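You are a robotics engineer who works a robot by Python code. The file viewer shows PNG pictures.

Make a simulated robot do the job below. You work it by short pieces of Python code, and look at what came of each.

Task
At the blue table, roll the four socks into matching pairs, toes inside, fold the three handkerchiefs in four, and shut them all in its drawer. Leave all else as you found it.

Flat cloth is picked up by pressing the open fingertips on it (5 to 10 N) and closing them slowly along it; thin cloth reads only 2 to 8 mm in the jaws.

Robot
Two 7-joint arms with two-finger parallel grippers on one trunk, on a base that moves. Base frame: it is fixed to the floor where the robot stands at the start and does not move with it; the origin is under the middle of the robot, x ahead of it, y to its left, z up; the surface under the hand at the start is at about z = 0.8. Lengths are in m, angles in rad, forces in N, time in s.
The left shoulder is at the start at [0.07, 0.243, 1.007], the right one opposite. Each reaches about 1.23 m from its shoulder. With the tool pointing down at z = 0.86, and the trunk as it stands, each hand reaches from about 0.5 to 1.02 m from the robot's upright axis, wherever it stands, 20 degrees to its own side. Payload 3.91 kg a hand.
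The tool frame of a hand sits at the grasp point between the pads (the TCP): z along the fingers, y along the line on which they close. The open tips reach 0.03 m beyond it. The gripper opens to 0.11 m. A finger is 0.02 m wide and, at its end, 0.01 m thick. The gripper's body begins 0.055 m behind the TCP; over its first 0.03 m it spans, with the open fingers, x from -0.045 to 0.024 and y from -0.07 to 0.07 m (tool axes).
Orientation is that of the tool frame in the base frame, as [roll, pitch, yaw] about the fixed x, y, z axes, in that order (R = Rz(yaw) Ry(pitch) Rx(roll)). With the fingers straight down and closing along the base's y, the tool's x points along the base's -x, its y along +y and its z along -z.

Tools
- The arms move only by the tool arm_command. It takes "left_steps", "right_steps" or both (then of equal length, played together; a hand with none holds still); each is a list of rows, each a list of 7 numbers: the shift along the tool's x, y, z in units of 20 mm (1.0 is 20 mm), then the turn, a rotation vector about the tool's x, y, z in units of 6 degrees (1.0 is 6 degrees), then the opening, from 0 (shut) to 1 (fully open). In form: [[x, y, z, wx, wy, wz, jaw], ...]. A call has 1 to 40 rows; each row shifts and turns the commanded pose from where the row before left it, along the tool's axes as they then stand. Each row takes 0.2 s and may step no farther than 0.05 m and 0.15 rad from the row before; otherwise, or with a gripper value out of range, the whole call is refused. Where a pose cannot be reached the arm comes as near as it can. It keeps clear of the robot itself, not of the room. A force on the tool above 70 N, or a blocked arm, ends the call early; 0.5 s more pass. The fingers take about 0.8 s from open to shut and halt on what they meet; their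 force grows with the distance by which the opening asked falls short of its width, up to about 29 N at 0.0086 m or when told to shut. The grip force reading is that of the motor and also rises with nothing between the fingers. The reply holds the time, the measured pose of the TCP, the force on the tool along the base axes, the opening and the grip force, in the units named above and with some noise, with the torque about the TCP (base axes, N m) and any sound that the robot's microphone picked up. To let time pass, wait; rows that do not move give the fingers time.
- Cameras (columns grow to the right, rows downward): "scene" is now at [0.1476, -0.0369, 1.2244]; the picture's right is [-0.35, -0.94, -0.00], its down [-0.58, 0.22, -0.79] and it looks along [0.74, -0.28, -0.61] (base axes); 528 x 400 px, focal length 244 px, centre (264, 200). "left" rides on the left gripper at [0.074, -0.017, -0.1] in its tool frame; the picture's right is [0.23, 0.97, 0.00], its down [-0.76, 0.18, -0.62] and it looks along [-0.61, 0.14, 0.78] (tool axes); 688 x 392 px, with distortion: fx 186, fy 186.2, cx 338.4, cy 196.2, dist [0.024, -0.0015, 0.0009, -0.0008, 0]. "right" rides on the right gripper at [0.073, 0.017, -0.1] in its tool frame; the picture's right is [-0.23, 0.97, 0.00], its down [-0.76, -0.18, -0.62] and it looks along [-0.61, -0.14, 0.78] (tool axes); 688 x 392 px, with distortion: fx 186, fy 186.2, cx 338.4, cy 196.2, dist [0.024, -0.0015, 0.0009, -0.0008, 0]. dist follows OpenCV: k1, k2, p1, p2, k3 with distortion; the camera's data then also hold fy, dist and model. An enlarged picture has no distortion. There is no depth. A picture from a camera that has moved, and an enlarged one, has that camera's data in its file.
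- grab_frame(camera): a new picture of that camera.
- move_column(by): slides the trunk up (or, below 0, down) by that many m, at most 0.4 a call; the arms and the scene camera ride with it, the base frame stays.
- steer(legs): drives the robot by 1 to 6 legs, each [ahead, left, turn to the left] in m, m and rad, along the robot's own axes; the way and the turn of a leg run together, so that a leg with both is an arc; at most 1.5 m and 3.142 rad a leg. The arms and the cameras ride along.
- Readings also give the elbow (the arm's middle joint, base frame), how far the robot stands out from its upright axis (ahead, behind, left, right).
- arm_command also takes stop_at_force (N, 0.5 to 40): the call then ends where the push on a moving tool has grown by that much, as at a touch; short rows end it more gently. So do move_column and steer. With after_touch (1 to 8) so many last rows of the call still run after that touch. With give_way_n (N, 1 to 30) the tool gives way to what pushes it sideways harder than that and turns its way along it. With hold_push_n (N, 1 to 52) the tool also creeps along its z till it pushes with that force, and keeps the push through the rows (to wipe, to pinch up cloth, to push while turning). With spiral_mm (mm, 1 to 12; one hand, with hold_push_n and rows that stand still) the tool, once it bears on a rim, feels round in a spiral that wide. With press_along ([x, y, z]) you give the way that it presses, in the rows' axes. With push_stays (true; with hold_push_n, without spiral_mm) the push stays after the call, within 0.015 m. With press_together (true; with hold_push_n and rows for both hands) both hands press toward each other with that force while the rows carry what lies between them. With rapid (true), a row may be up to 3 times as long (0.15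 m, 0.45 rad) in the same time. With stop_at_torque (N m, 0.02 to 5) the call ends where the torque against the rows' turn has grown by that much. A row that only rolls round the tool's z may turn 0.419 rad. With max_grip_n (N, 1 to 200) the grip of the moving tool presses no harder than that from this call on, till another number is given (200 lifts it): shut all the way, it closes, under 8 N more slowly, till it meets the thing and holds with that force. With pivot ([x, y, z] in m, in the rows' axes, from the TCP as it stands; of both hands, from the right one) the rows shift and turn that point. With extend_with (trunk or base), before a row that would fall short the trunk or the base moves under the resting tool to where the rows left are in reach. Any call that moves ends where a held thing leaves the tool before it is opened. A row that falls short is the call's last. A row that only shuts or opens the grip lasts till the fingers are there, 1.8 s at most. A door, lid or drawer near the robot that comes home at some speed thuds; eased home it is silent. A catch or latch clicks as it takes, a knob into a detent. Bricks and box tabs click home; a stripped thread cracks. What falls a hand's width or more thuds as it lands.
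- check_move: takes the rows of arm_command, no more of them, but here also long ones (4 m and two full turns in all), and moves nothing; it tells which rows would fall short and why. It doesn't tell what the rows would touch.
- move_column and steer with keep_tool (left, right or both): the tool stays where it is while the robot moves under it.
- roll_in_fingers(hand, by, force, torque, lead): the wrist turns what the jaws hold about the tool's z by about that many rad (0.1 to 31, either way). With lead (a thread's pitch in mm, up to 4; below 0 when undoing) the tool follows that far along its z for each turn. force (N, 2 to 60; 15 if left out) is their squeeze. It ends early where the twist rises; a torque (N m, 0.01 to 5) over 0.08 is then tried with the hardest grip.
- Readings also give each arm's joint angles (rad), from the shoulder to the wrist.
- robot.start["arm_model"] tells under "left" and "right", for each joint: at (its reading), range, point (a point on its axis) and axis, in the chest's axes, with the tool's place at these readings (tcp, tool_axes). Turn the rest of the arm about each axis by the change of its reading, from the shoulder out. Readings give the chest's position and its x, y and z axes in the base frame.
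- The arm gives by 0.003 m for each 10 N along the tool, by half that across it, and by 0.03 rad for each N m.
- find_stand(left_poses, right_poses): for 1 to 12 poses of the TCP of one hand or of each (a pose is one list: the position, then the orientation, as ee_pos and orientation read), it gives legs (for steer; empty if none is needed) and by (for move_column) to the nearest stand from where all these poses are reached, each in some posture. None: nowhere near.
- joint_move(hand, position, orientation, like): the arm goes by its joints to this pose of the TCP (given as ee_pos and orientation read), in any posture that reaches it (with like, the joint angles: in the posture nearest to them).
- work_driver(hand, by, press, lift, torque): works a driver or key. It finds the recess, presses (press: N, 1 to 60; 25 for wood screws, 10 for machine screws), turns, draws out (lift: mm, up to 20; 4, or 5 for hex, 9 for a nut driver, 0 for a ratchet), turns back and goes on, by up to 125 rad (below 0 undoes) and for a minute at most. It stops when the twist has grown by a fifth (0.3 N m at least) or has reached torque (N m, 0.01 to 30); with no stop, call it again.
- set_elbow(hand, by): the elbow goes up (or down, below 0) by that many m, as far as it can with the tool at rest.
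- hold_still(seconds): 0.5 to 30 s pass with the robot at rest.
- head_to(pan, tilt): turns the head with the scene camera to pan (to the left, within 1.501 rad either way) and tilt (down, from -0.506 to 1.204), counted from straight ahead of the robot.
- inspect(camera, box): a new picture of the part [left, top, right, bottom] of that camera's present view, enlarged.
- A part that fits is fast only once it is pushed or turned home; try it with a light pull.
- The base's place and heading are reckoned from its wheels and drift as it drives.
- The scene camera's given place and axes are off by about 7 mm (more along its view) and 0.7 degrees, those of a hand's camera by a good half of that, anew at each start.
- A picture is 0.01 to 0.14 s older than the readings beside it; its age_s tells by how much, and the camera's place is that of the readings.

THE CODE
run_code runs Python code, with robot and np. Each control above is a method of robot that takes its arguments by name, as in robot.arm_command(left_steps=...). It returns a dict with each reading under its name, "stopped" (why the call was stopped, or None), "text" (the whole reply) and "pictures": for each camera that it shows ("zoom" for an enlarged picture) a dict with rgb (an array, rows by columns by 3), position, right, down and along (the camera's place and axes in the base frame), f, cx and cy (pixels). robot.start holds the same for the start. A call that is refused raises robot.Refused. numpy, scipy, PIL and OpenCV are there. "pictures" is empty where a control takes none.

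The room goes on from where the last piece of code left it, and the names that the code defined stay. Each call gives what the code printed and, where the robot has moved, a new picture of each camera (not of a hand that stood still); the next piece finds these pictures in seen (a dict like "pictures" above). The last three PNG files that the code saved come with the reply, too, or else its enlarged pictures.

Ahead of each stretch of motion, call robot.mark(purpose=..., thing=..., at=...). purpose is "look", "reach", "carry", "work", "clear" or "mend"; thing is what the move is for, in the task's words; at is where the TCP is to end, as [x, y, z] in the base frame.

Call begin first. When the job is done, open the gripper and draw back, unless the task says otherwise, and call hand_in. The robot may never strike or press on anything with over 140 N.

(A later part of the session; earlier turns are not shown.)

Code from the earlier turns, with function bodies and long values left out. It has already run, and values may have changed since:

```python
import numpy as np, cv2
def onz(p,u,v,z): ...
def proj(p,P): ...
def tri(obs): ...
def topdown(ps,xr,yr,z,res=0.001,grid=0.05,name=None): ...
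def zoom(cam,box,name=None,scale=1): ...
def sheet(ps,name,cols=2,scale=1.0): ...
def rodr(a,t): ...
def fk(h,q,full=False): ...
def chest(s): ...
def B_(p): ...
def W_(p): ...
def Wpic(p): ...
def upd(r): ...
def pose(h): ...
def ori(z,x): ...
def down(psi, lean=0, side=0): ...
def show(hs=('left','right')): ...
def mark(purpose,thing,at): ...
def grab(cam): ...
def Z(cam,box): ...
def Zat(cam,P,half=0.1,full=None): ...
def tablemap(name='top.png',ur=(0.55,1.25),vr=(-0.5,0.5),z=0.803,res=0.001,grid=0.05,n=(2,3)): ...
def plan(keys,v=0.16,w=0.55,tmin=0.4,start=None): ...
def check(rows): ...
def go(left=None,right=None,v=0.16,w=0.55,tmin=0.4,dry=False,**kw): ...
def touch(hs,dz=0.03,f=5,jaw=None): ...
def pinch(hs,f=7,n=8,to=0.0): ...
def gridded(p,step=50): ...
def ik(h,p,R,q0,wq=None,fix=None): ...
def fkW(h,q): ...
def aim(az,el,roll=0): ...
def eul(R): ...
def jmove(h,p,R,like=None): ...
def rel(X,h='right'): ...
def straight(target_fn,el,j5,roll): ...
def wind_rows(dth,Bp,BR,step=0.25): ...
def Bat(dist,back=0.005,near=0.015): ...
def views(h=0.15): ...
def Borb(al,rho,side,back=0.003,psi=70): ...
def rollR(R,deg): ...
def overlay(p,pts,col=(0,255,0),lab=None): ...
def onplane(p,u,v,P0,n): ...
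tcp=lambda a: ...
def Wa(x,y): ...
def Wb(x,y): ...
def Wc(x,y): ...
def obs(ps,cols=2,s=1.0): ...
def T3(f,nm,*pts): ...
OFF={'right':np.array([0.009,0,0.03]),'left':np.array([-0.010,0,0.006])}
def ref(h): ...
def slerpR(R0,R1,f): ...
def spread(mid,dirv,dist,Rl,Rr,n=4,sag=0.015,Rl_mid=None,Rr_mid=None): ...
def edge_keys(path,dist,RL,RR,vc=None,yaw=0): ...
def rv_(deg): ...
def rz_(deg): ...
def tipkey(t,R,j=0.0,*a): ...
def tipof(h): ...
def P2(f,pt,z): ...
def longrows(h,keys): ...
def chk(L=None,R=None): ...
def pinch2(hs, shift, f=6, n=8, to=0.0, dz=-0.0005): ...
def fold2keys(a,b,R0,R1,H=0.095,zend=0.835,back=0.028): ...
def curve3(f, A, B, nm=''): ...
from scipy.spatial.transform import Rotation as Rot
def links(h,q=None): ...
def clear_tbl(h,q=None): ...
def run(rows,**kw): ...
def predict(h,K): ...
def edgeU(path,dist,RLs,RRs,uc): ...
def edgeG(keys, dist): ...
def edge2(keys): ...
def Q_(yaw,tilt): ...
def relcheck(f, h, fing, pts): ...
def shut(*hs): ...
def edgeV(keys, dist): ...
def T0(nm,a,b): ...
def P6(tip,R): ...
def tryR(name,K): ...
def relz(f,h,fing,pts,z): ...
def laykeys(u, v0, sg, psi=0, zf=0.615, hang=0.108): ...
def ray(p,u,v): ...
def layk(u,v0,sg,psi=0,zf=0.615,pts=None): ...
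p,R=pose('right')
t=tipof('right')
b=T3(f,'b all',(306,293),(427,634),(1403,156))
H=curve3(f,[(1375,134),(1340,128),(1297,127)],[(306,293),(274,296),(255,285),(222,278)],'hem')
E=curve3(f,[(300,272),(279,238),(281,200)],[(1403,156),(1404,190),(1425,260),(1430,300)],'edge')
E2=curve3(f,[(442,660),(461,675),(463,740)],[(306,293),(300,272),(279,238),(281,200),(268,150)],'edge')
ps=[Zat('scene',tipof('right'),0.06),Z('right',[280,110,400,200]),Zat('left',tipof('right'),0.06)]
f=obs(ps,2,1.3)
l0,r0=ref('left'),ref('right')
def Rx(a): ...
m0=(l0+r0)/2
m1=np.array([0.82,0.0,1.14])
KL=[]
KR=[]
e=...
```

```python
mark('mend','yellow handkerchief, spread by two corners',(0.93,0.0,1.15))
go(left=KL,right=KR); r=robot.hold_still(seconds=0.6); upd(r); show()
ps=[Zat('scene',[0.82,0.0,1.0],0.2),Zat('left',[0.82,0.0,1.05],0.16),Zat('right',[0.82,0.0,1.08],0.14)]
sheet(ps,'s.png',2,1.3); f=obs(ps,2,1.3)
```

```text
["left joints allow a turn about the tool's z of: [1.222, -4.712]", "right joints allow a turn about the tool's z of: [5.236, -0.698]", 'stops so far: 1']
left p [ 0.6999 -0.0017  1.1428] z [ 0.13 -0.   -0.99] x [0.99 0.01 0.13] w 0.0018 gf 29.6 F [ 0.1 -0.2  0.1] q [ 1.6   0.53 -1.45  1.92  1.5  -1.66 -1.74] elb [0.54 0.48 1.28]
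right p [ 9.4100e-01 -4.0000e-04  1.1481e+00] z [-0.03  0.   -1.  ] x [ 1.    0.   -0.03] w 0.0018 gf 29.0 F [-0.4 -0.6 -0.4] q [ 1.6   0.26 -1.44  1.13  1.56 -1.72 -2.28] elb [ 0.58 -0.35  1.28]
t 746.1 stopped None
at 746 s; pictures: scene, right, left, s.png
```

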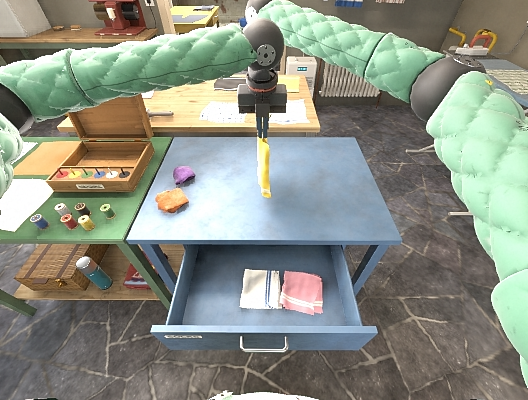

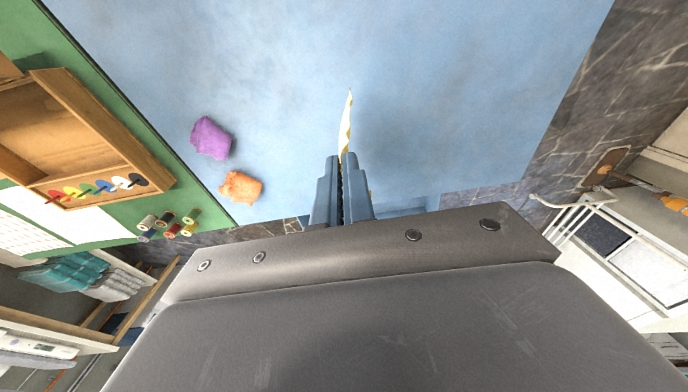

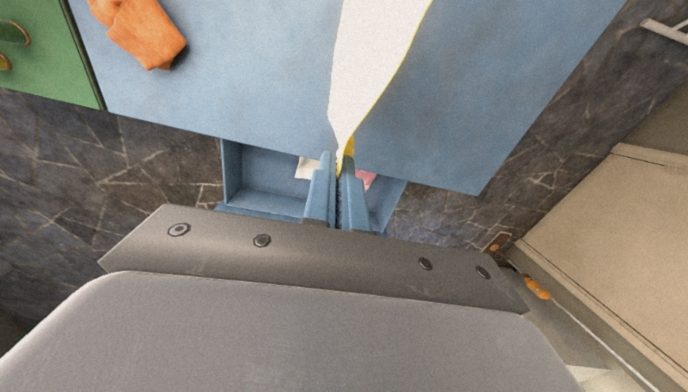

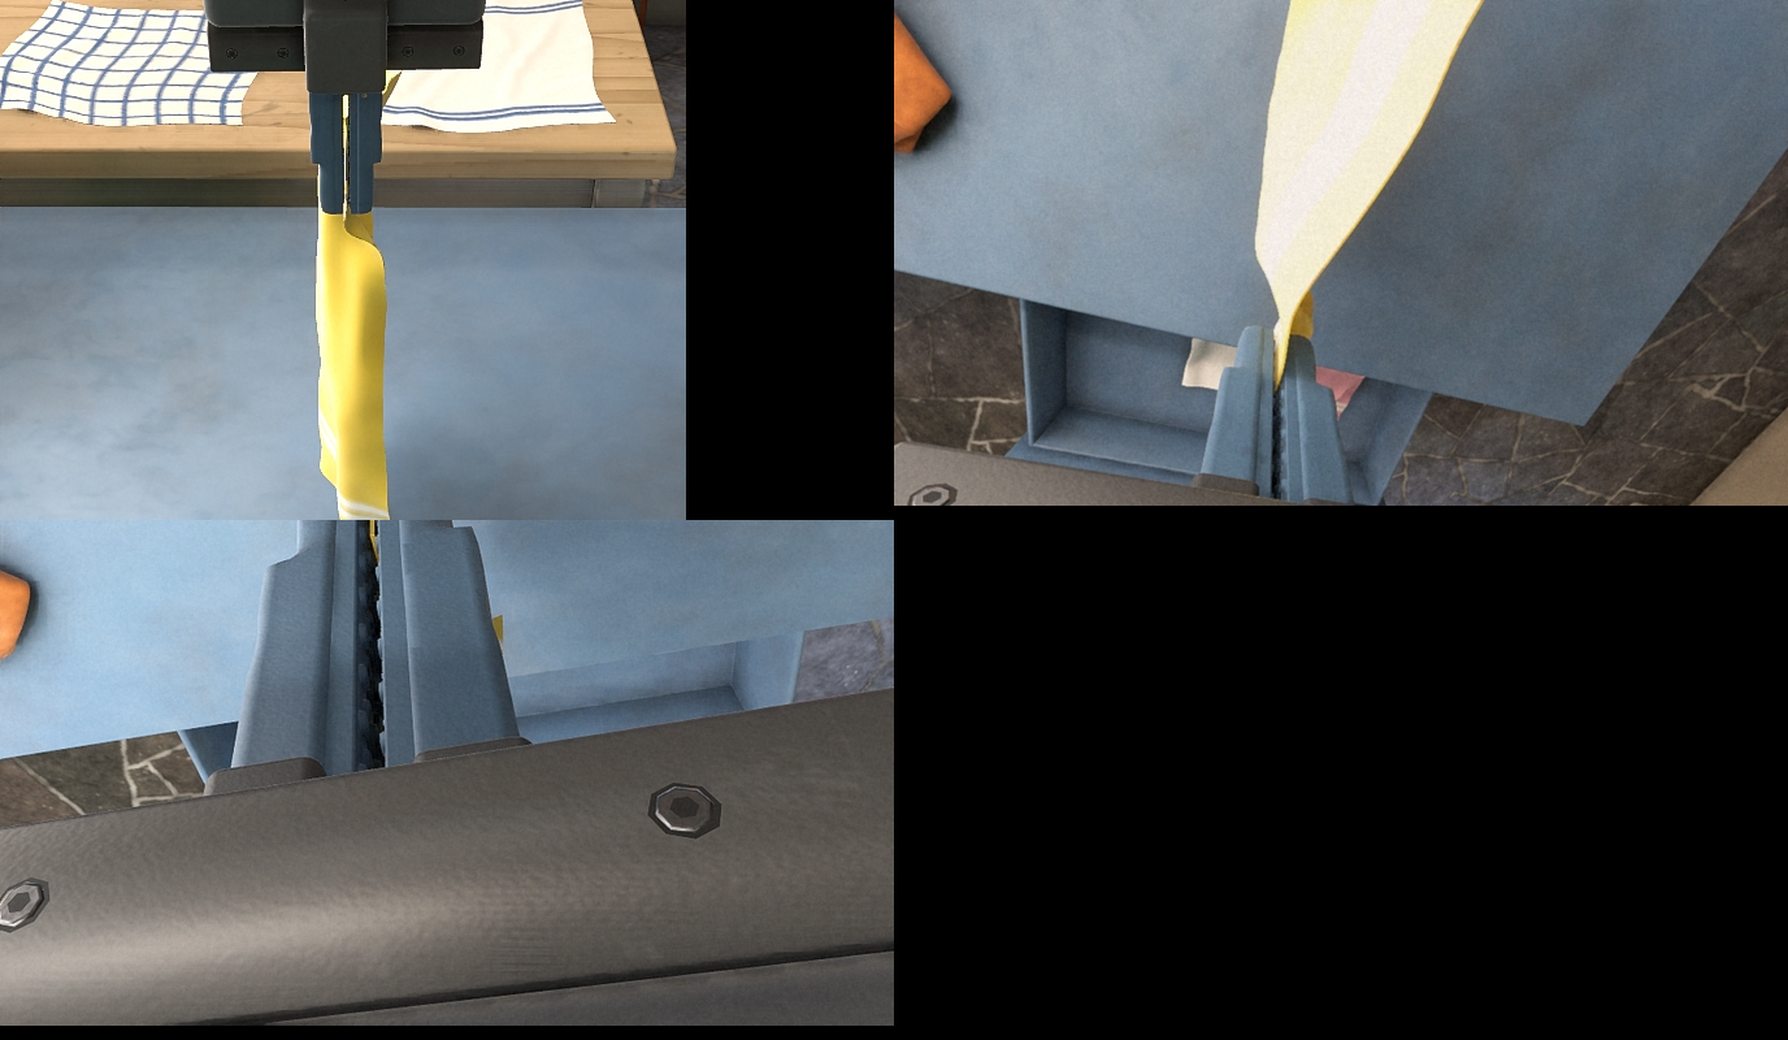

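```python
RL=down(-180,-8); RR=down(180,2)
def edgeU2(keys,dist):
    # keys: (mid, yaw, tilt (+: fingers point to +v), secs); edge runs along u from left (near) to right (far) hand
    L=[];Rk=[]
    for mid,yaw,tilt,t in keys:
        Qq=Rot.from_euler('z',yaw,degrees=True).as_matrix()@Rx(tilt)
        e=Qq[:,0]; a,b=Qq@RL,Qq@RR; mid=np.array(mid,float)
        L.append((mid-e*dist/2-a@OFF['left'],a,0.0,t)); Rk.append((mid+e*dist/2-b@OFF['right'],b,0.0,t))
    return L,Rk
L,Rk=edgeU2([((0.82,0.0,1.10),0,0,0.6),((0.82,-0.023,1.065),0,0,0.6),((0.82,-0.108,0.992),0,0,1.0),((0.82,-0.173,0.948),0,0,0.9)],0.230)
predict('left',L); predict('right',Rk); print(go(left=L,right=Rk,dry=True)['text'])
mark('mend','yellow handkerchief, lay the lower half',(0.94,-0.173,0.956))
go(left=L,right=Rk); show()
ps=[Zat('scene',[0.82,-0.09,0.85],0.19),grab('left'),grab('right')]
sheet(ps,'s.png',2,1.3); f=obs(ps,2,1.3)
```

```text
left [ 1.56  0.54 -1.49  1.95  1.44 -1.63 -1.74] [0.54 0.49 1.26] (0.457, 0.458)
left [ 1.53  0.5  -1.52  1.93  1.4  -1.6  -1.72] [0.55 0.47 1.24] (0.437, 0.439)
left [ 1.46  0.35 -1.57  1.82  1.31 -1.55 -1.66] [0.58 0.39 1.2 ] (0.389, 0.389)
left [ 1.42  0.23 -1.61  1.71  1.26 -1.52 -1.63] [0.59 0.33 1.17] (0.345, 0.345)
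right [ 1.57  0.26 -1.46  1.12  1.54 -1.68 -2.29] [ 0.59 -0.35  1.26] (0.46, 0.461)
right [ 1.53  0.29 -1.47  1.15  1.52 -1.65 -2.3 ] [ 0.58 -0.37  1.24] (0.441, 0.443)
right [ 1.46  0.41 -1.5   1.2   1.49 -1.58 -2.37] [ 0.56 -0.43  1.21] (0.398, 0.398)
right [ 1.42  0.49 -1.51  1.21  1.47 -1.53 -2.43] [ 0.54 -0.47  1.19] (0.354, 0.354)
16 rows; every row is in reach
every row is in reach
["left joints allow a turn about the tool's z of: [1.396, -4.887]", "right joints allow a turn about the tool's z of: [5.411, -0.524]", 'stops so far: 1']
left p [ 0.6948 -0.1733  0.9493] z [ 0.14  0.   -0.99] x [ 0.99 -0.01  0.14] w 0.0018 gf 28.7 F [ 0.1 -0.3  0. ] q [ 1.43  0.23 -1.61  1.72  1.27 -1.51 -1.64] elb [0.58 0.32 1.18]
right p [ 0.9454 -0.1735  0.9557] z [-0.04 -0.   -1.  ] x [ 1.   -0.   -0.04] w 0.0018 gf 28.8 F [-0.4 -0.6 -0.7] q [ 1.43  0.49 -1.51  1.21  1.47 -1.54 -2.43] elb [ 0.54 -0.47  1.19]
t 750.5 stopped None
at 751 s; pictures: scene, right, left, s.png
```

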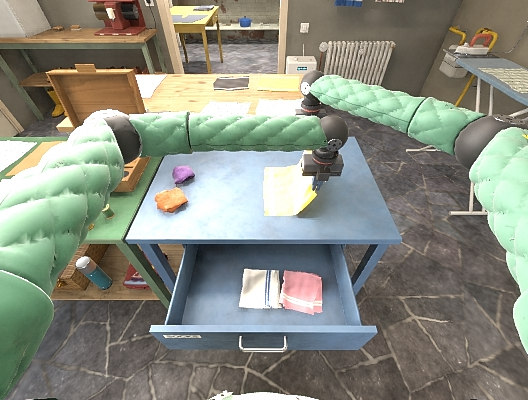

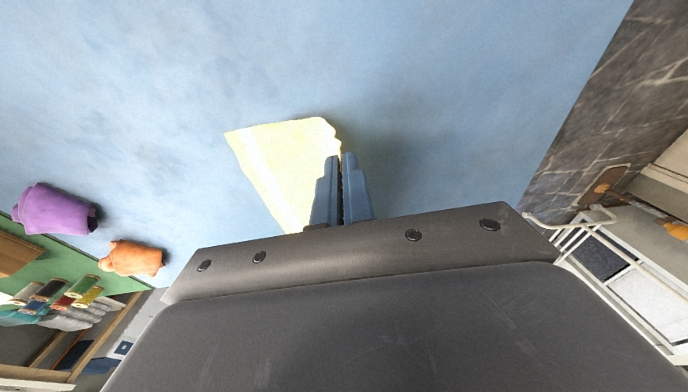

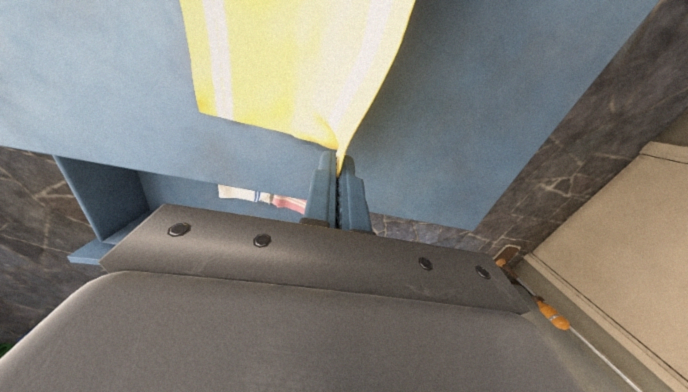

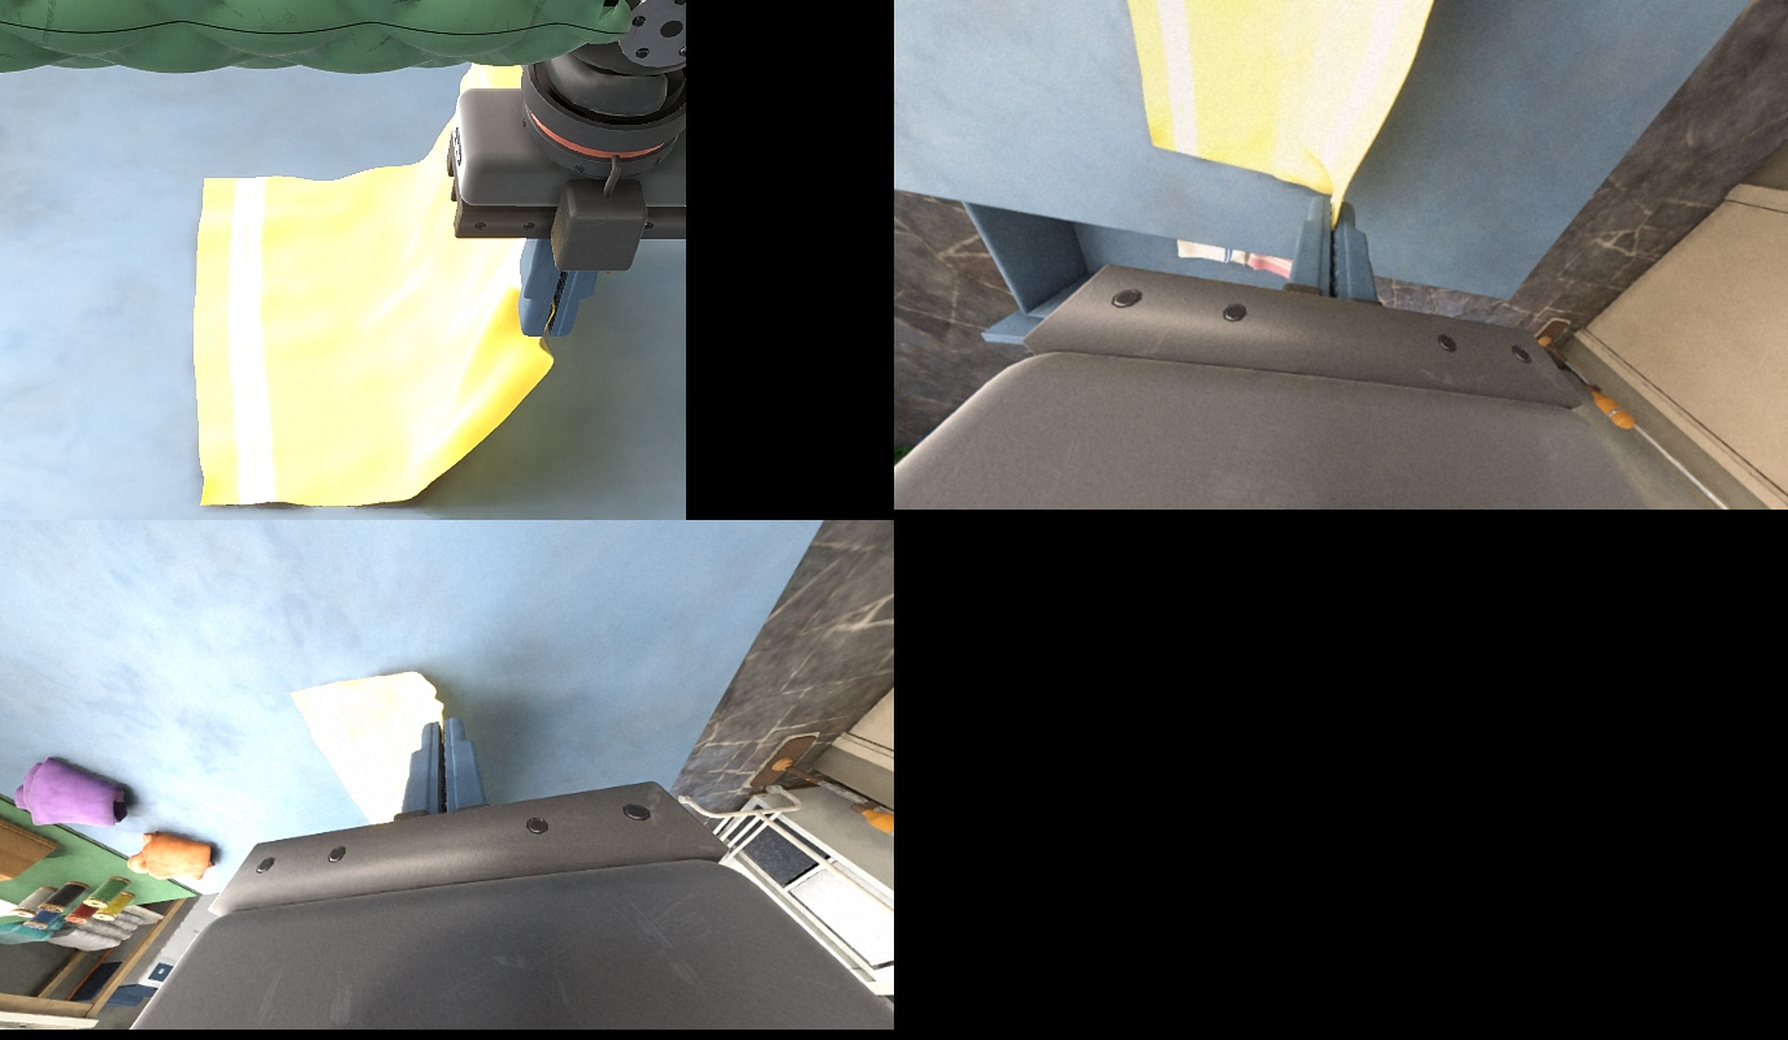

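```python
for x in f((201,504),(1153,145),(204,179),(291,692),(195,340),(410,499),(420,672)): print(np.round(onz(x[0],*x[1:],0.802),4))
print(np.round(ref('left'),4),np.round(ref('right'),4))
```

```text
[ 0.6849 -0.0094  0.802 ]
[ 0.6905 -0.0032  0.802 ]
[ 0.9519 -0.0134  0.802 ]
[ 0.9595 -0.019   0.802 ]
[ 0.8067 -0.0069  0.802 ]
[ 0.6875 -0.1183  0.802 ]
[ 0.9487 -0.1549  0.802 ]
[ 0.7053 -0.1734  0.9468] [ 0.9351 -0.1735  0.9481]
at 751 s; pictures: none, as the robot has not moved
```

```python
L,Rk=edgeU2([((0.8205,-0.143,0.925),-0.5,-5,0.7),((0.821,-0.088,0.877),-1.2,-12,0.9),((0.8215,-0.051,0.847),-2,-18,0.7),((0.8215,-0.029,0.833),-2.3,-21,0.7)],0.229)
predict('left',L); predict('right',Rk); print(go(left=L,right=Rk,dry=True)['text'])
mark('mend','yellow handkerchief, first fold',(0.945,-0.03,0.842))
go(left=L,right=Rk); show()
ps=[Z('left',[200,20,480,220]),Z('right',[200,60,480,220]),Zat('scene',[0.82,-0.07,0.82],0.17)]
sheet(ps,'s.png',2,1.3); f=obs(ps,2,1.3); print(tipof('left'),tipof('right'))
```

```text
left [ 1.38  0.32 -1.61  1.77  1.23 -1.42 -1.66] [0.58 0.37 1.15] (0.321, 0.321)
left [ 1.3   0.45 -1.6   1.83  1.18 -1.26 -1.73] [0.54 0.44 1.12] (0.27, 0.27)
left [ 1.24  0.55 -1.59  1.86  1.18 -1.13 -1.81] [0.51 0.49 1.1 ] (0.234, 0.234)
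left [ 1.21  0.6  -1.58  1.86  1.19 -1.06 -1.86] [0.5  0.51 1.09] (0.217, 0.217)
right [ 1.42  0.42 -1.55  1.18  1.42 -1.55 -2.38] [ 0.56 -0.44  1.18] (0.33, 0.33)
right [ 1.4   0.3  -1.62  1.08  1.35 -1.57 -2.31] [ 0.57 -0.37  1.17] (0.279, 0.279)
right [ 1.39  0.19 -1.67  0.98  1.31 -1.61 -2.28] [ 0.58 -0.32  1.15] (0.243, 0.243)
right [ 1.38  0.13 -1.7   0.92  1.29 -1.62 -2.27] [ 0.59 -0.28  1.15] (0.226, 0.226)
15 rows; every row is in reach
every row is in reach
["left joints allow a turn about the tool's z of: [1.222, -5.585]", "right joints allow a turn about the tool's z of: [5.411, -0.698]", 'stops so far: 1']
left p [ 0.6962 -0.0214  0.8364] z [ 0.13 -0.36 -0.92] x [0.99 0.01 0.13] w 0.0018 gf 29.0 F [ 0.4 -0.6  1.8] q [ 1.21  0.6  -1.58  1.87  1.18 -1.06 -1.85] elb [0.49 0.51 1.09]
right p [ 0.9475 -0.0292  0.841 ] z [-0.05 -0.35 -0.93] x [ 1.   -0.05 -0.03] w 0.0018 gf 28.8 F [-0.7 -0.8 -0.1] q [ 1.38  0.13 -1.7   0.92  1.29 -1.62 -2.27] elb [ 0.58 -0.28  1.15]
t 754.0 stopped None
[ 0.69998019 -0.03221201  0.80866545] [ 0.94609803 -0.03972986  0.81295344]
at 754 s; pictures: scene, right, left, s.png
```

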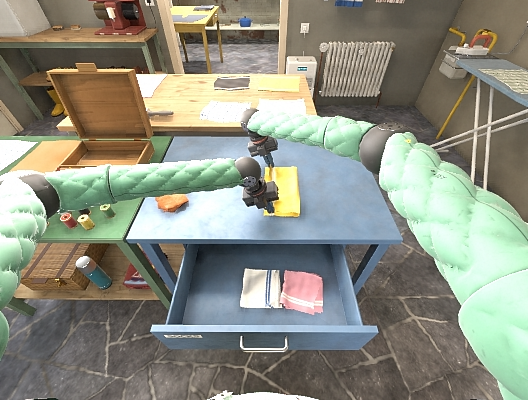

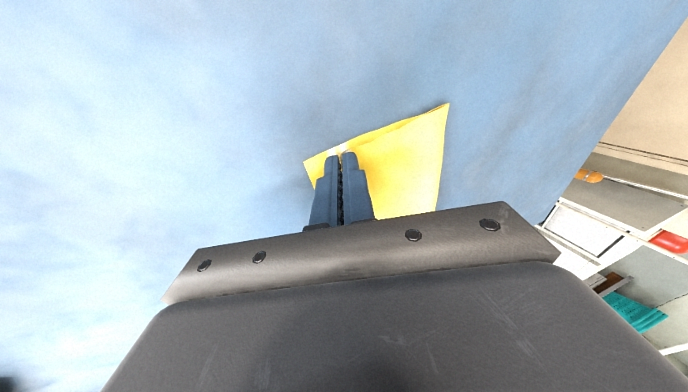

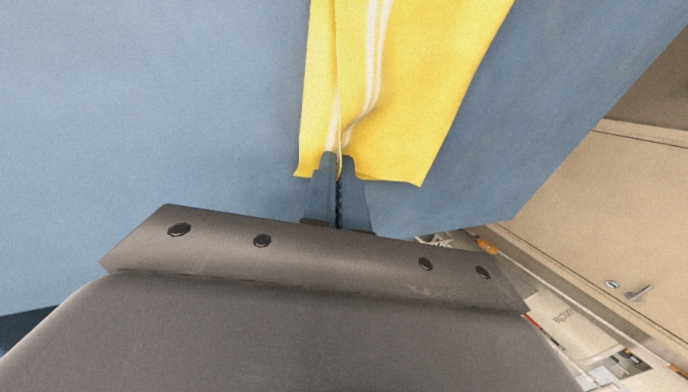

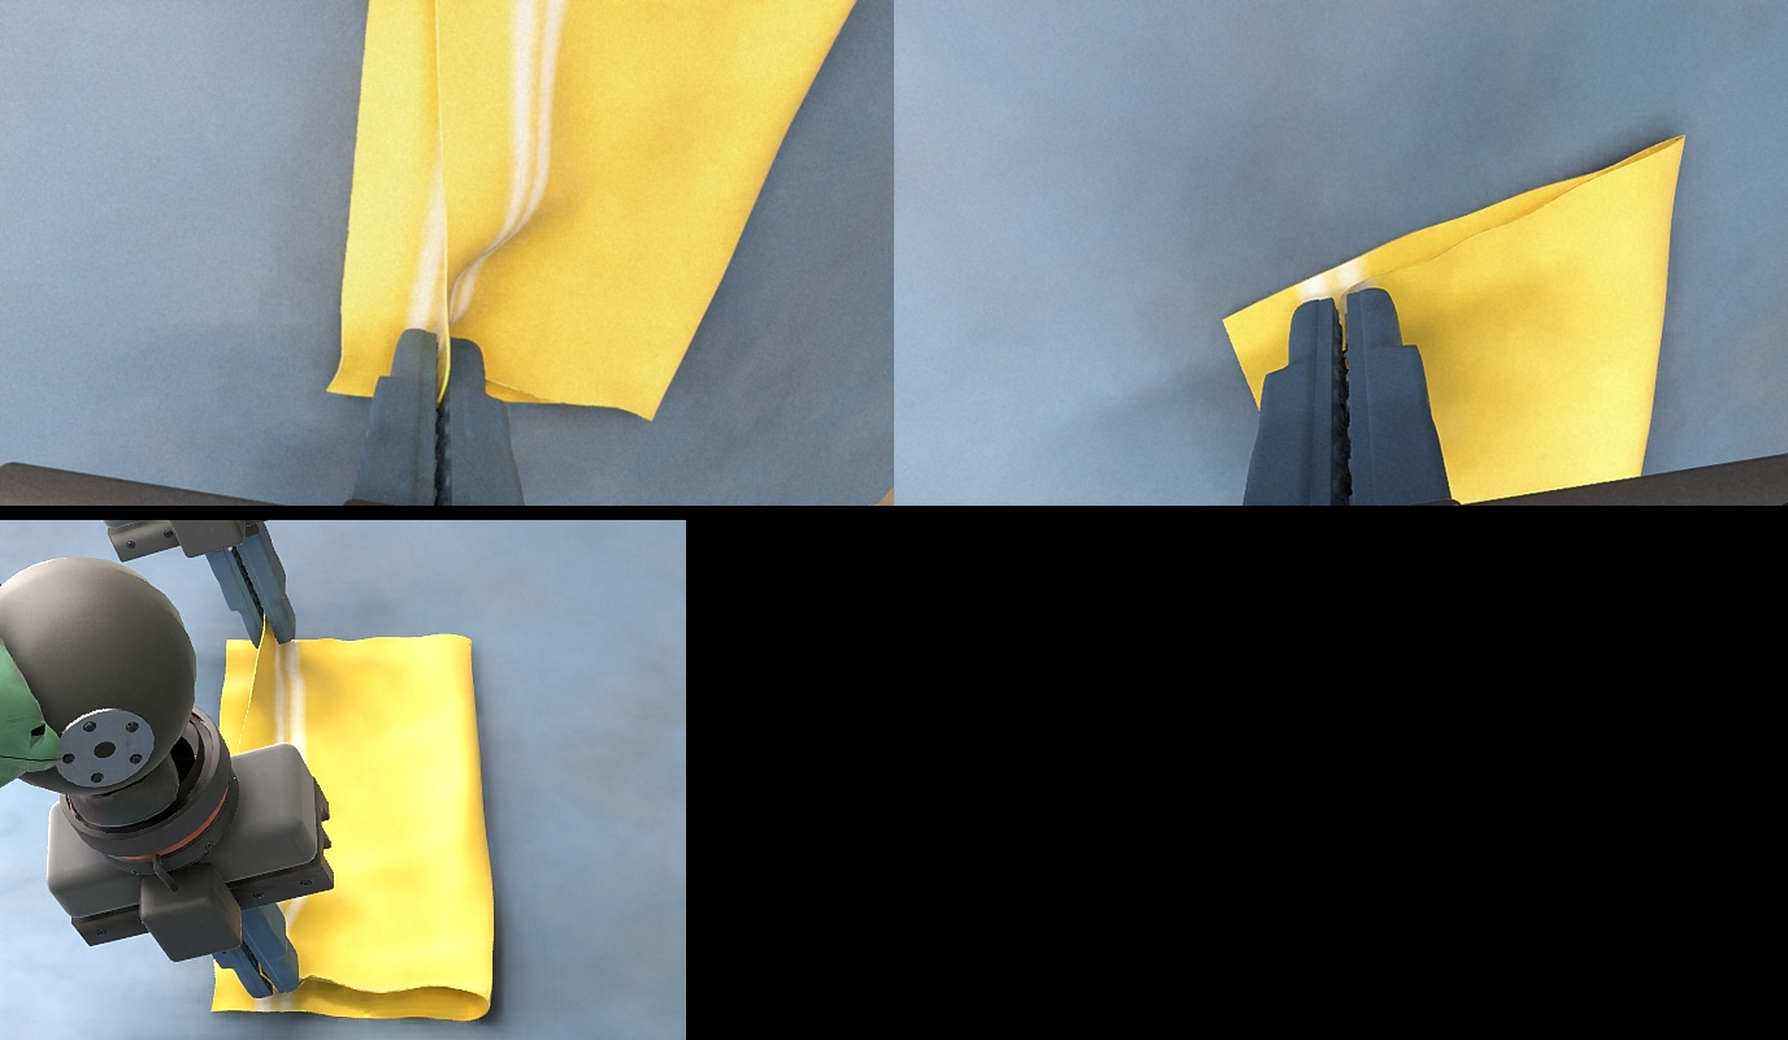

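```python
L,Rk=edgeU2([((0.8215,-0.023,0.835),-2.3,-23,0.5)],0.231)
Rl,Rr=L[0][1],Rk[0][1]
tl=L[0][0]+0.03*Rl[:,2]+[0,0,0.002]; tr=Rk[0][0]+0.03*Rr[:,2]
L=[tipkey(tl,Rl,0,0.5),tipkey(tl+[0,0.004,0.002],Rl,0.022,0.6),tipkey(tl+[0,0.022,0.04],Rl,0.03,0.6),tipkey((0.745,-0.005,0.895),down(-160,0,-6),0.036,0.8)]
Rk=[tipkey(tr,Rr,0,0.5),tipkey(tr+[0,0.004,0.002],Rr,0.022,0.6),tipkey(tr+[0.004,0.022,0.04],Rr,0.03,0.6),tipkey((0.965,-0.07,0.895),down(158,5,-6),0.036,0.8)]
print(np.round(Rl[:,2],2),np.round(down(-160,0,-6)[:,2],2))
mark('clear','yellow handkerchief',(0.86,-0.04,0.925))
go(left=L,right=Rk); show()
ps=[Zat('left',[0.74,-0.07,0.803],0.12),Zat('right',[0.94,-0.08,0.803],0.10),Zat('scene',[0.82,-0.07,0.82],0.17)]
sheet(ps,'s.png',2,1.3); f=obs(ps,2,1.3)
```

```text
[ 0.12 -0.39 -0.91] [ 0.04 -0.1  -0.99]
["left joints allow a turn about the tool's z of: [1.396, -4.887]", "right joints allow a turn about the tool's z of: [5.061, -0.873]", 'stops so far: 1']
left p [ 0.7441 -0.0027  0.9237] z [ 0.04 -0.1  -0.99] x [0.94 0.34 0.  ] w 0.0347 gf 0.1 F [ 0.2 -0.5 -0.1] q [ 1.37  0.53 -1.56  1.76  1.36 -1.4  -1.55] elb [0.53 0.48 1.16]
right p [ 0.9674 -0.0686  0.9237] z [-0.12 -0.07 -0.99] x [ 0.92 -0.37 -0.09] w 0.0365 gf 0.1 F [-0.3 -0.5 -0.2] q [ 1.4   0.26 -1.52  0.97  1.45 -1.62 -2.06] elb [ 0.57 -0.35  1.17]
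t 758.3 stopped None
at 758 s; pictures: scene, right, left, s.png
```

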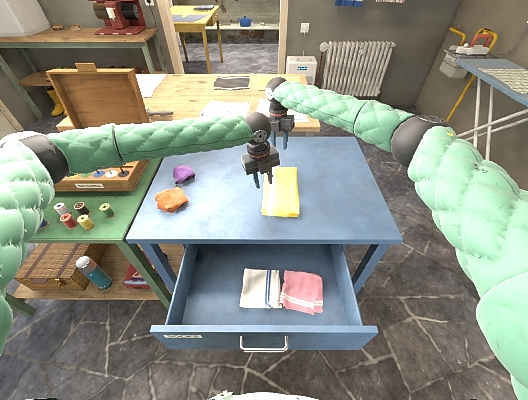

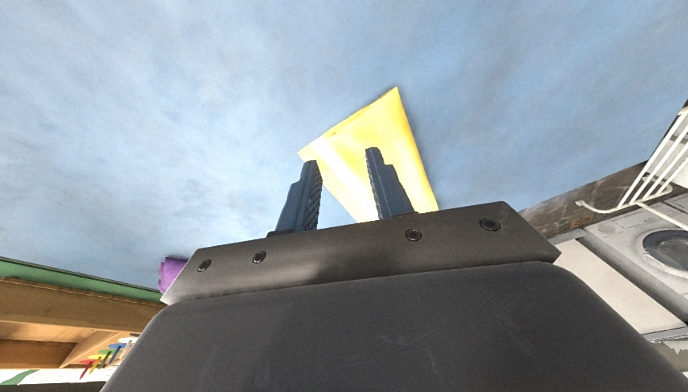

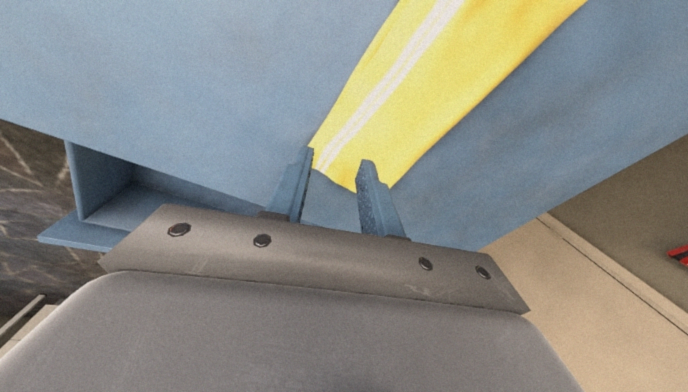

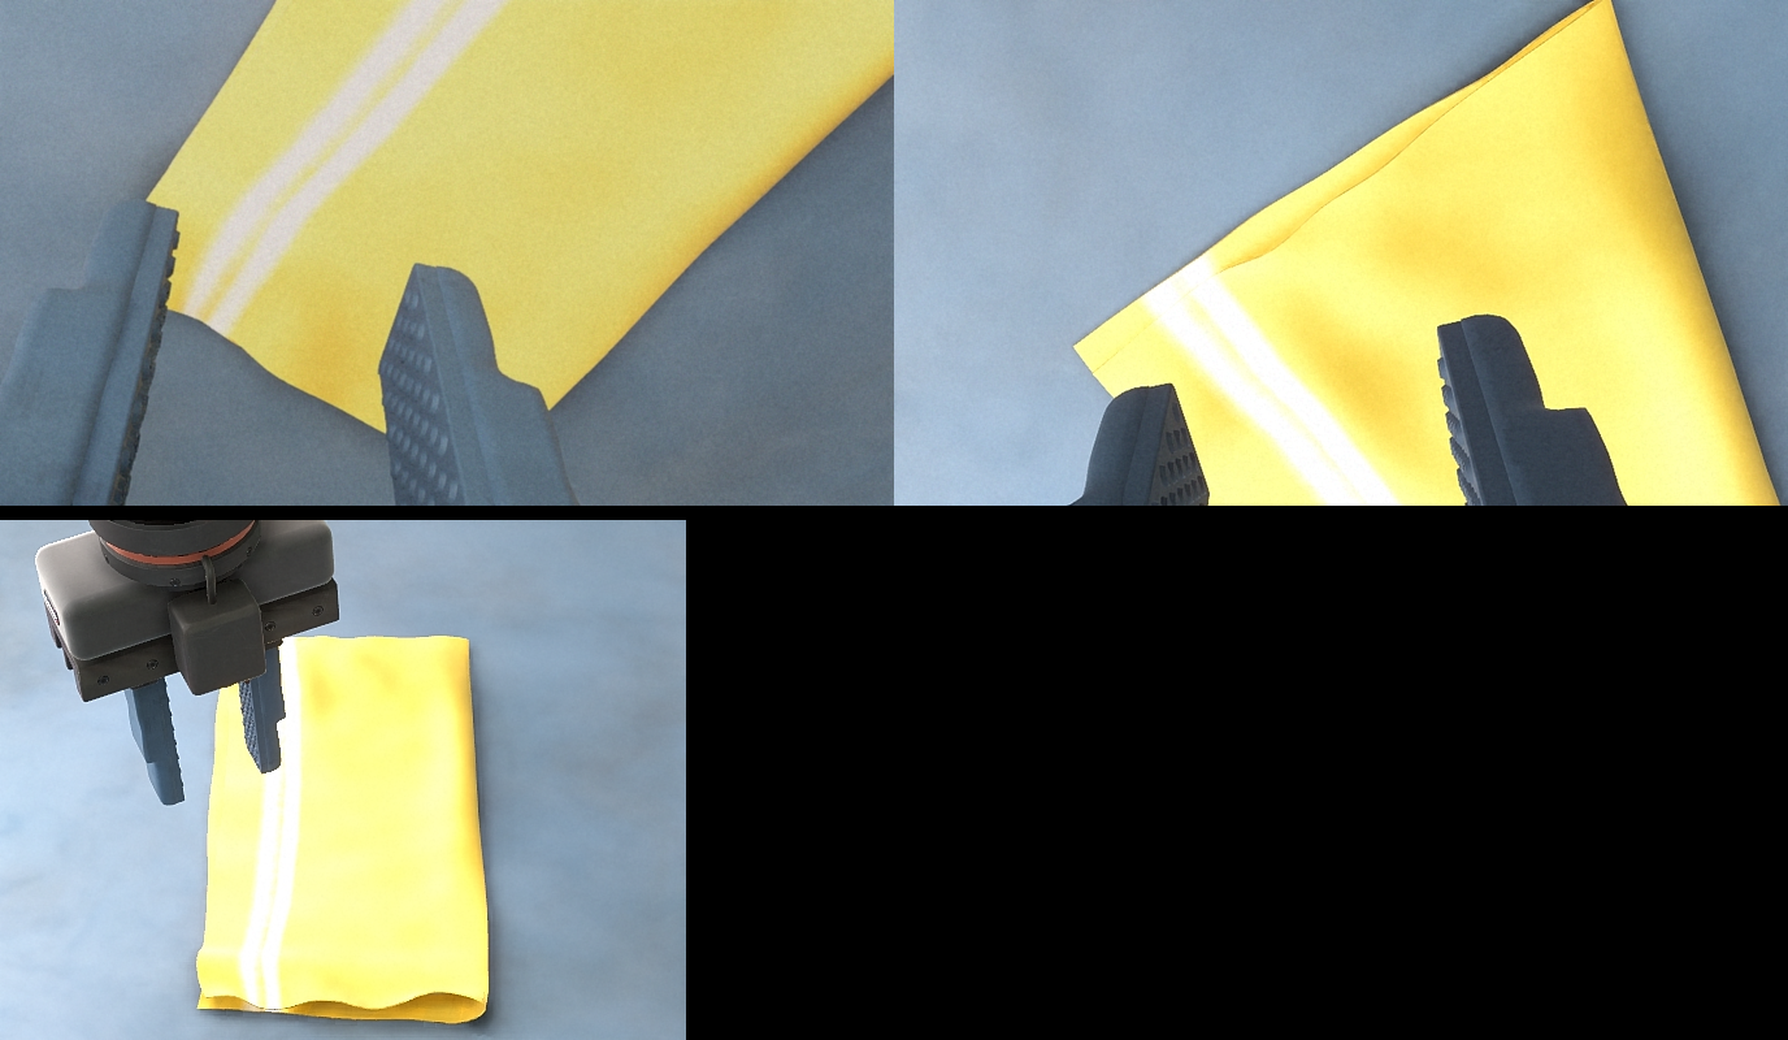

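```python
for nm,x,z in zip(('far open bot','far open top','far fold','far fold sc','near open sc','near fold sc','near stripe L'),f((1073,347),(1092,372),(1611,0),(468,637),(198,1008),(486,1015),(205,322)),(0.802,0.804,0.806,0.806,0.802,0.806,0.805)): print(nm,np.round(onz(x[0],*x[1:],z),4))
RLn=down(-92,10,3.5); RRf=down(88,10,-3.5)
print(np.round(RLn[:,2],2),np.round(RRf[:,2],2))
L=[tipkey((0.86,-0.005,0.88),down(-125,6,0),0.038,1.2),tipkey((0.942,-0.036,0.818),RLn,0.038,1.3)]
Rk=[tipkey((0.96,-0.13,0.875),down(120,8,-4),0.038,1.2),tipkey((0.938,-0.129,0.818),RRf,0.038,1.3)]
predict('left',L); predict('right',Rk); print(go(left=L,right=Rk,dry=True)['text'])
```

```text
far open bot [ 0.9589 -0.0168  0.802 ]
far open top [ 0.9521 -0.0165  0.804 ]
far fold [ 0.9512 -0.1501  0.806 ]
far fold sc [ 0.9488 -0.1464  0.806 ]
near open sc [0.687  0.0022 0.802 ]
near fold sc [ 0.6788 -0.1278  0.806 ]
near stripe L [ 0.6896 -0.0229  0.805 ]
[-0.07 -0.17 -0.98] [-0.05  0.18 -0.98]
left [ 1.36  0.39 -1.52  1.38  1.47 -1.46 -1.2 ] [0.56 0.41 1.15] (0.307, 0.307)
left [ 1.29  0.23 -1.48  1.01  1.49 -1.38 -0.85] [0.58 0.33 1.11] (0.243, 0.243)
right [ 1.35  0.38 -1.44  1.02  1.51 -1.54 -1.47] [ 0.56 -0.41  1.15] (0.301, 0.301)
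right [ 1.25  0.45 -1.41  1.14  1.47 -1.4  -0.89] [ 0.53 -0.45  1.1 ] (0.243, 0.243)
13 rows; every row is in reach
every row is in reach
at 758 s; pictures: scene
```

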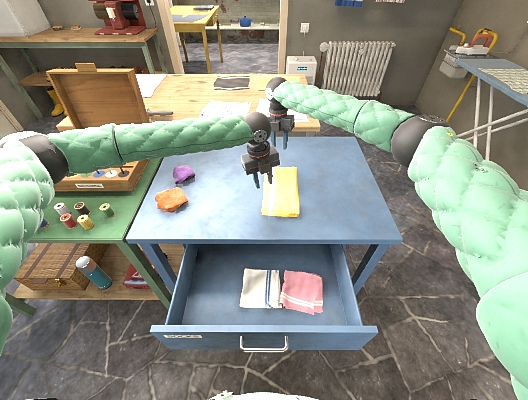

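```python
mark('reach','yellow handkerchief, its two far corners',(0.942,-0.083,0.848))
go(left=L,right=Rk,w=0.65); show()
ps=[Zat('left',[0.942,-0.036,0.803],0.05),Zat('right',[0.938,-0.129,0.803],0.05)]
sheet(ps,'s.png',2,1.3); f=obs(ps,2,1.3)
```

```text
["left joints allow a turn about the tool's z of: [2.094, -3.84]", "right joints allow a turn about the tool's z of: [3.84, -2.094]", 'stops so far: 1']
left p [ 0.9442 -0.0303  0.8466] z [-0.07 -0.16 -0.98] x [ 0.03  0.99 -0.17] w 0.0378 gf 0.1 F [ 0.2 -0.2 -0.2] q [ 1.3   0.23 -1.48  1.01  1.49 -1.38 -0.85] elb [0.57 0.33 1.11]
right p [ 0.9403 -0.135   0.8478] z [-0.06  0.17 -0.98] x [-0.03 -0.98 -0.17] w 0.0365 gf 0.2 F [-0.5 -0.7 -0.4] q [ 1.26  0.45 -1.41  1.14  1.47 -1.4  -0.89] elb [ 0.53 -0.45  1.11]
t 762.1 stopped None
at 762 s; pictures: scene, right, left, s.png
```

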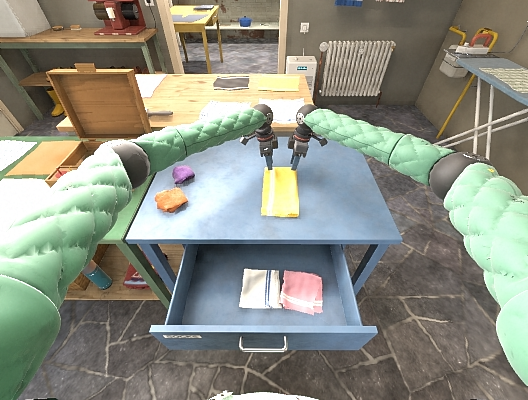

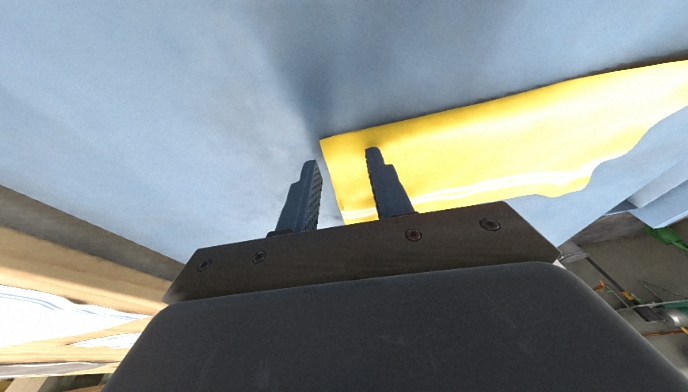

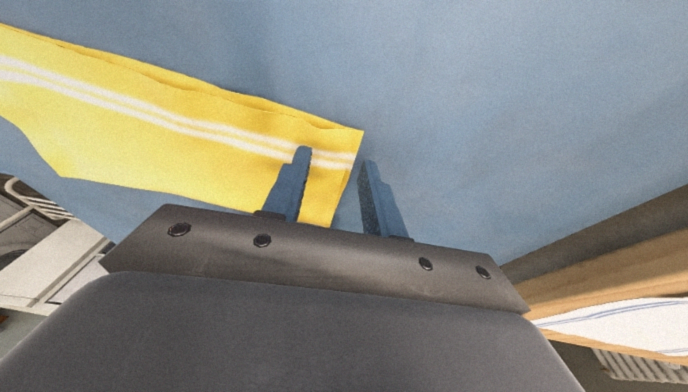

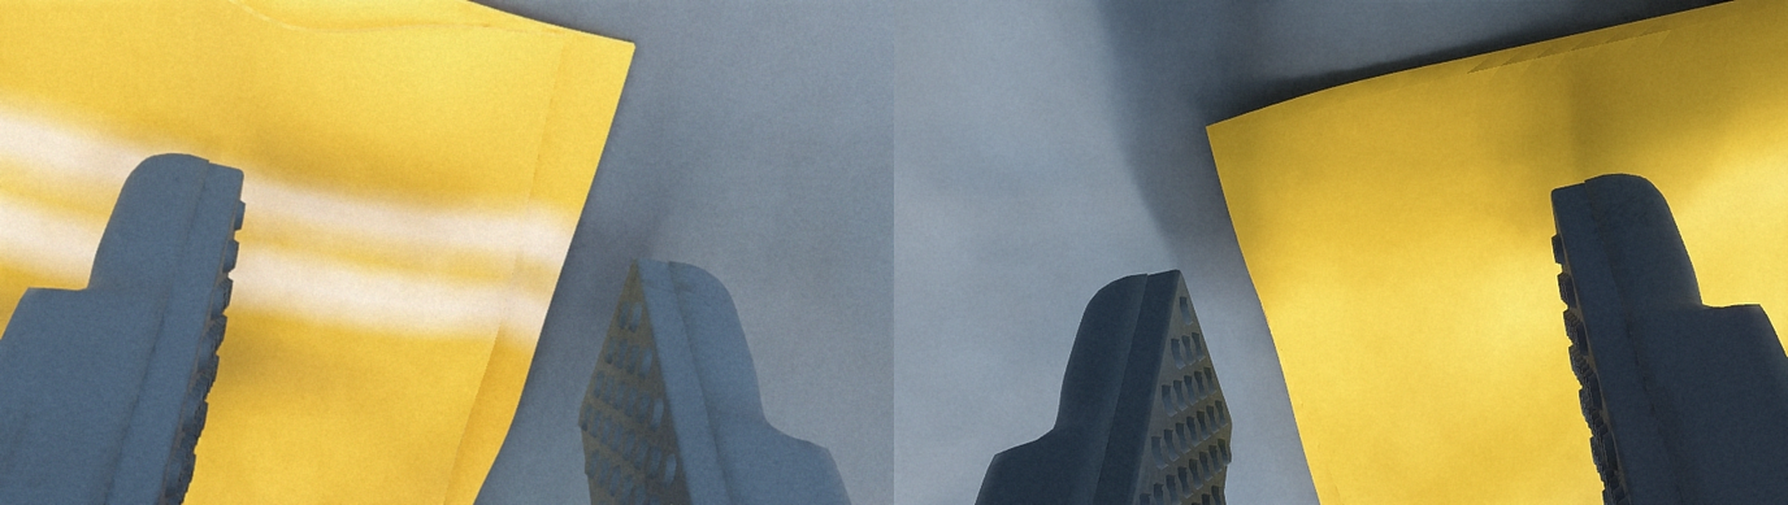

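```python
relcheck(f,'left',[(243,170),(637,260)],[(635,44),(560,32),(548,305),(510,260)])
relcheck(f,'right',[(1181,270),(1551,190)],[(1207,126),(1265,320)])
```

```text
left tips [ 0.9421 -0.0352  0.8171] cam offset [-0.0019  0.0026  0.    ]
   [ 0.9574 -0.0096  0.8025] y 0.0143 x 0.0261
   [ 0.9499 -0.0101  0.8025] y 0.0068 x 0.0254
   [ 0.9567 -0.0431  0.8025] y 0.0150 x -0.0074
   [ 0.9511 -0.038   0.8025] y 0.0091 x -0.0025
right tips [ 0.9387 -0.1298  0.8183] cam offset [-0.0042 -0.0008  0.    ]
   [ 0.9517 -0.1473  0.8025] y -0.0134 x 0.0170
   [ 0.9532 -0.1212  0.8025] y -0.0144 x -0.0091
at 762 s; pictures: none, as the robot has not moved
```

```python
mark('work','yellow handkerchief, pinch both far corners',(0.93,-0.08,0.832))
go(left=[tipkey((0.9415,-0.031,0.808),RLn,0.042,0.5)],right=[tipkey((0.937,-0.127,0.808),RRf,0.042,0.5)])
touch(['left','right'],0.012,3); print(tipof('left'),tipof('right'))
sh=(-0.0145,0.0005,0)
pinch2(['left','right'],{'left':sh,'right':sh},f=6.5,n=8,dz=-0.001); show()
tl,tr=tipof('left'),tipof('right')
go(left=[tipkey(tl+[0,0,0.006],RLn,0,0.6)],right=[tipkey(tr+[0,0,0.006],RRf,0,0.6)]); show()
ps=[Zat('left',tipof('left'),0.06),Zat('right',tipof('right'),0.06),Zat('scene',[0.82,-0.07,0.82],0.17)]
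sheet(ps,'s.png',2,1.3); f=obs(ps,2,1.3)
```

```text
["left joints allow a turn about the tool's z of: [2.094, -3.84]", "right joints allow a turn about the tool's z of: [3.84, -2.094]", 'stops so far: 1']
["left joints allow a turn about the tool's z of: [2.094, -3.84]", "right joints allow a turn about the tool's z of: [3.84, -2.094]", 'stops so far: 1', "stopped in row 3 (right hand): the force on the tool changed by as much as was asked; the commanded pose now lies on the row's line, as far along as the tool got"]
[ 0.94112505 -0.03149741  0.80291064] [ 0.93638482 -0.12666813  0.80332128]
["left joints allow a turn about the tool's z of: [2.094, -3.84]", "right joints allow a turn about the tool's z of: [3.84, -2.094]", 'stops so far: 1']
left p [ 0.9294 -0.0256  0.832 ] z [-0.06 -0.17 -0.98] x [ 0.03  0.98 -0.18] w 0.0072 gf 4.8 F [ 2.  -1.   7.2] q [ 1.27  0.26 -1.48  1.06  1.47 -1.35 -0.83] elb [0.56 0.34 1.1 ]
right p [ 0.9241 -0.1303  0.8323] z [-0.05  0.18 -0.98] x [-0.04 -0.98 -0.18] w 0.0029 gf 28.9 F [1.  0.2 5.3] q [ 1.23  0.46 -1.41  1.18  1.45 -1.38 -0.86] elb [ 0.52 -0.46  1.09]
t 767.0 stopped None
["left joints allow a turn about the tool's z of: [2.094, -3.84]", "right joints allow a turn about the tool's z of: [3.84, -2.094]", 'stops so far: 1']
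left p [ 0.9292 -0.0263  0.8344] z [-0.07 -0.17 -0.98] x [ 0.04  0.98 -0.18] w 0.0034 gf 29.1 F [ 0.1 -1.  -0.1] q [ 1.27  0.26 -1.47  1.06  1.48 -1.37 -0.84] elb [0.56 0.34 1.1 ]
right p [ 0.9241 -0.131   0.8351] z [-0.06  0.17 -0.98] x [-0.04 -0.98 -0.17] w 0.0029 gf 29.0 F [-0.3  0.1 -0.5] q [ 1.23  0.46 -1.4   1.18  1.45 -1.39 -0.86] elb [ 0.52 -0.46  1.1 ]
t 768.2 stopped None
at 770 s; pictures: scene, right, left, s.png
```

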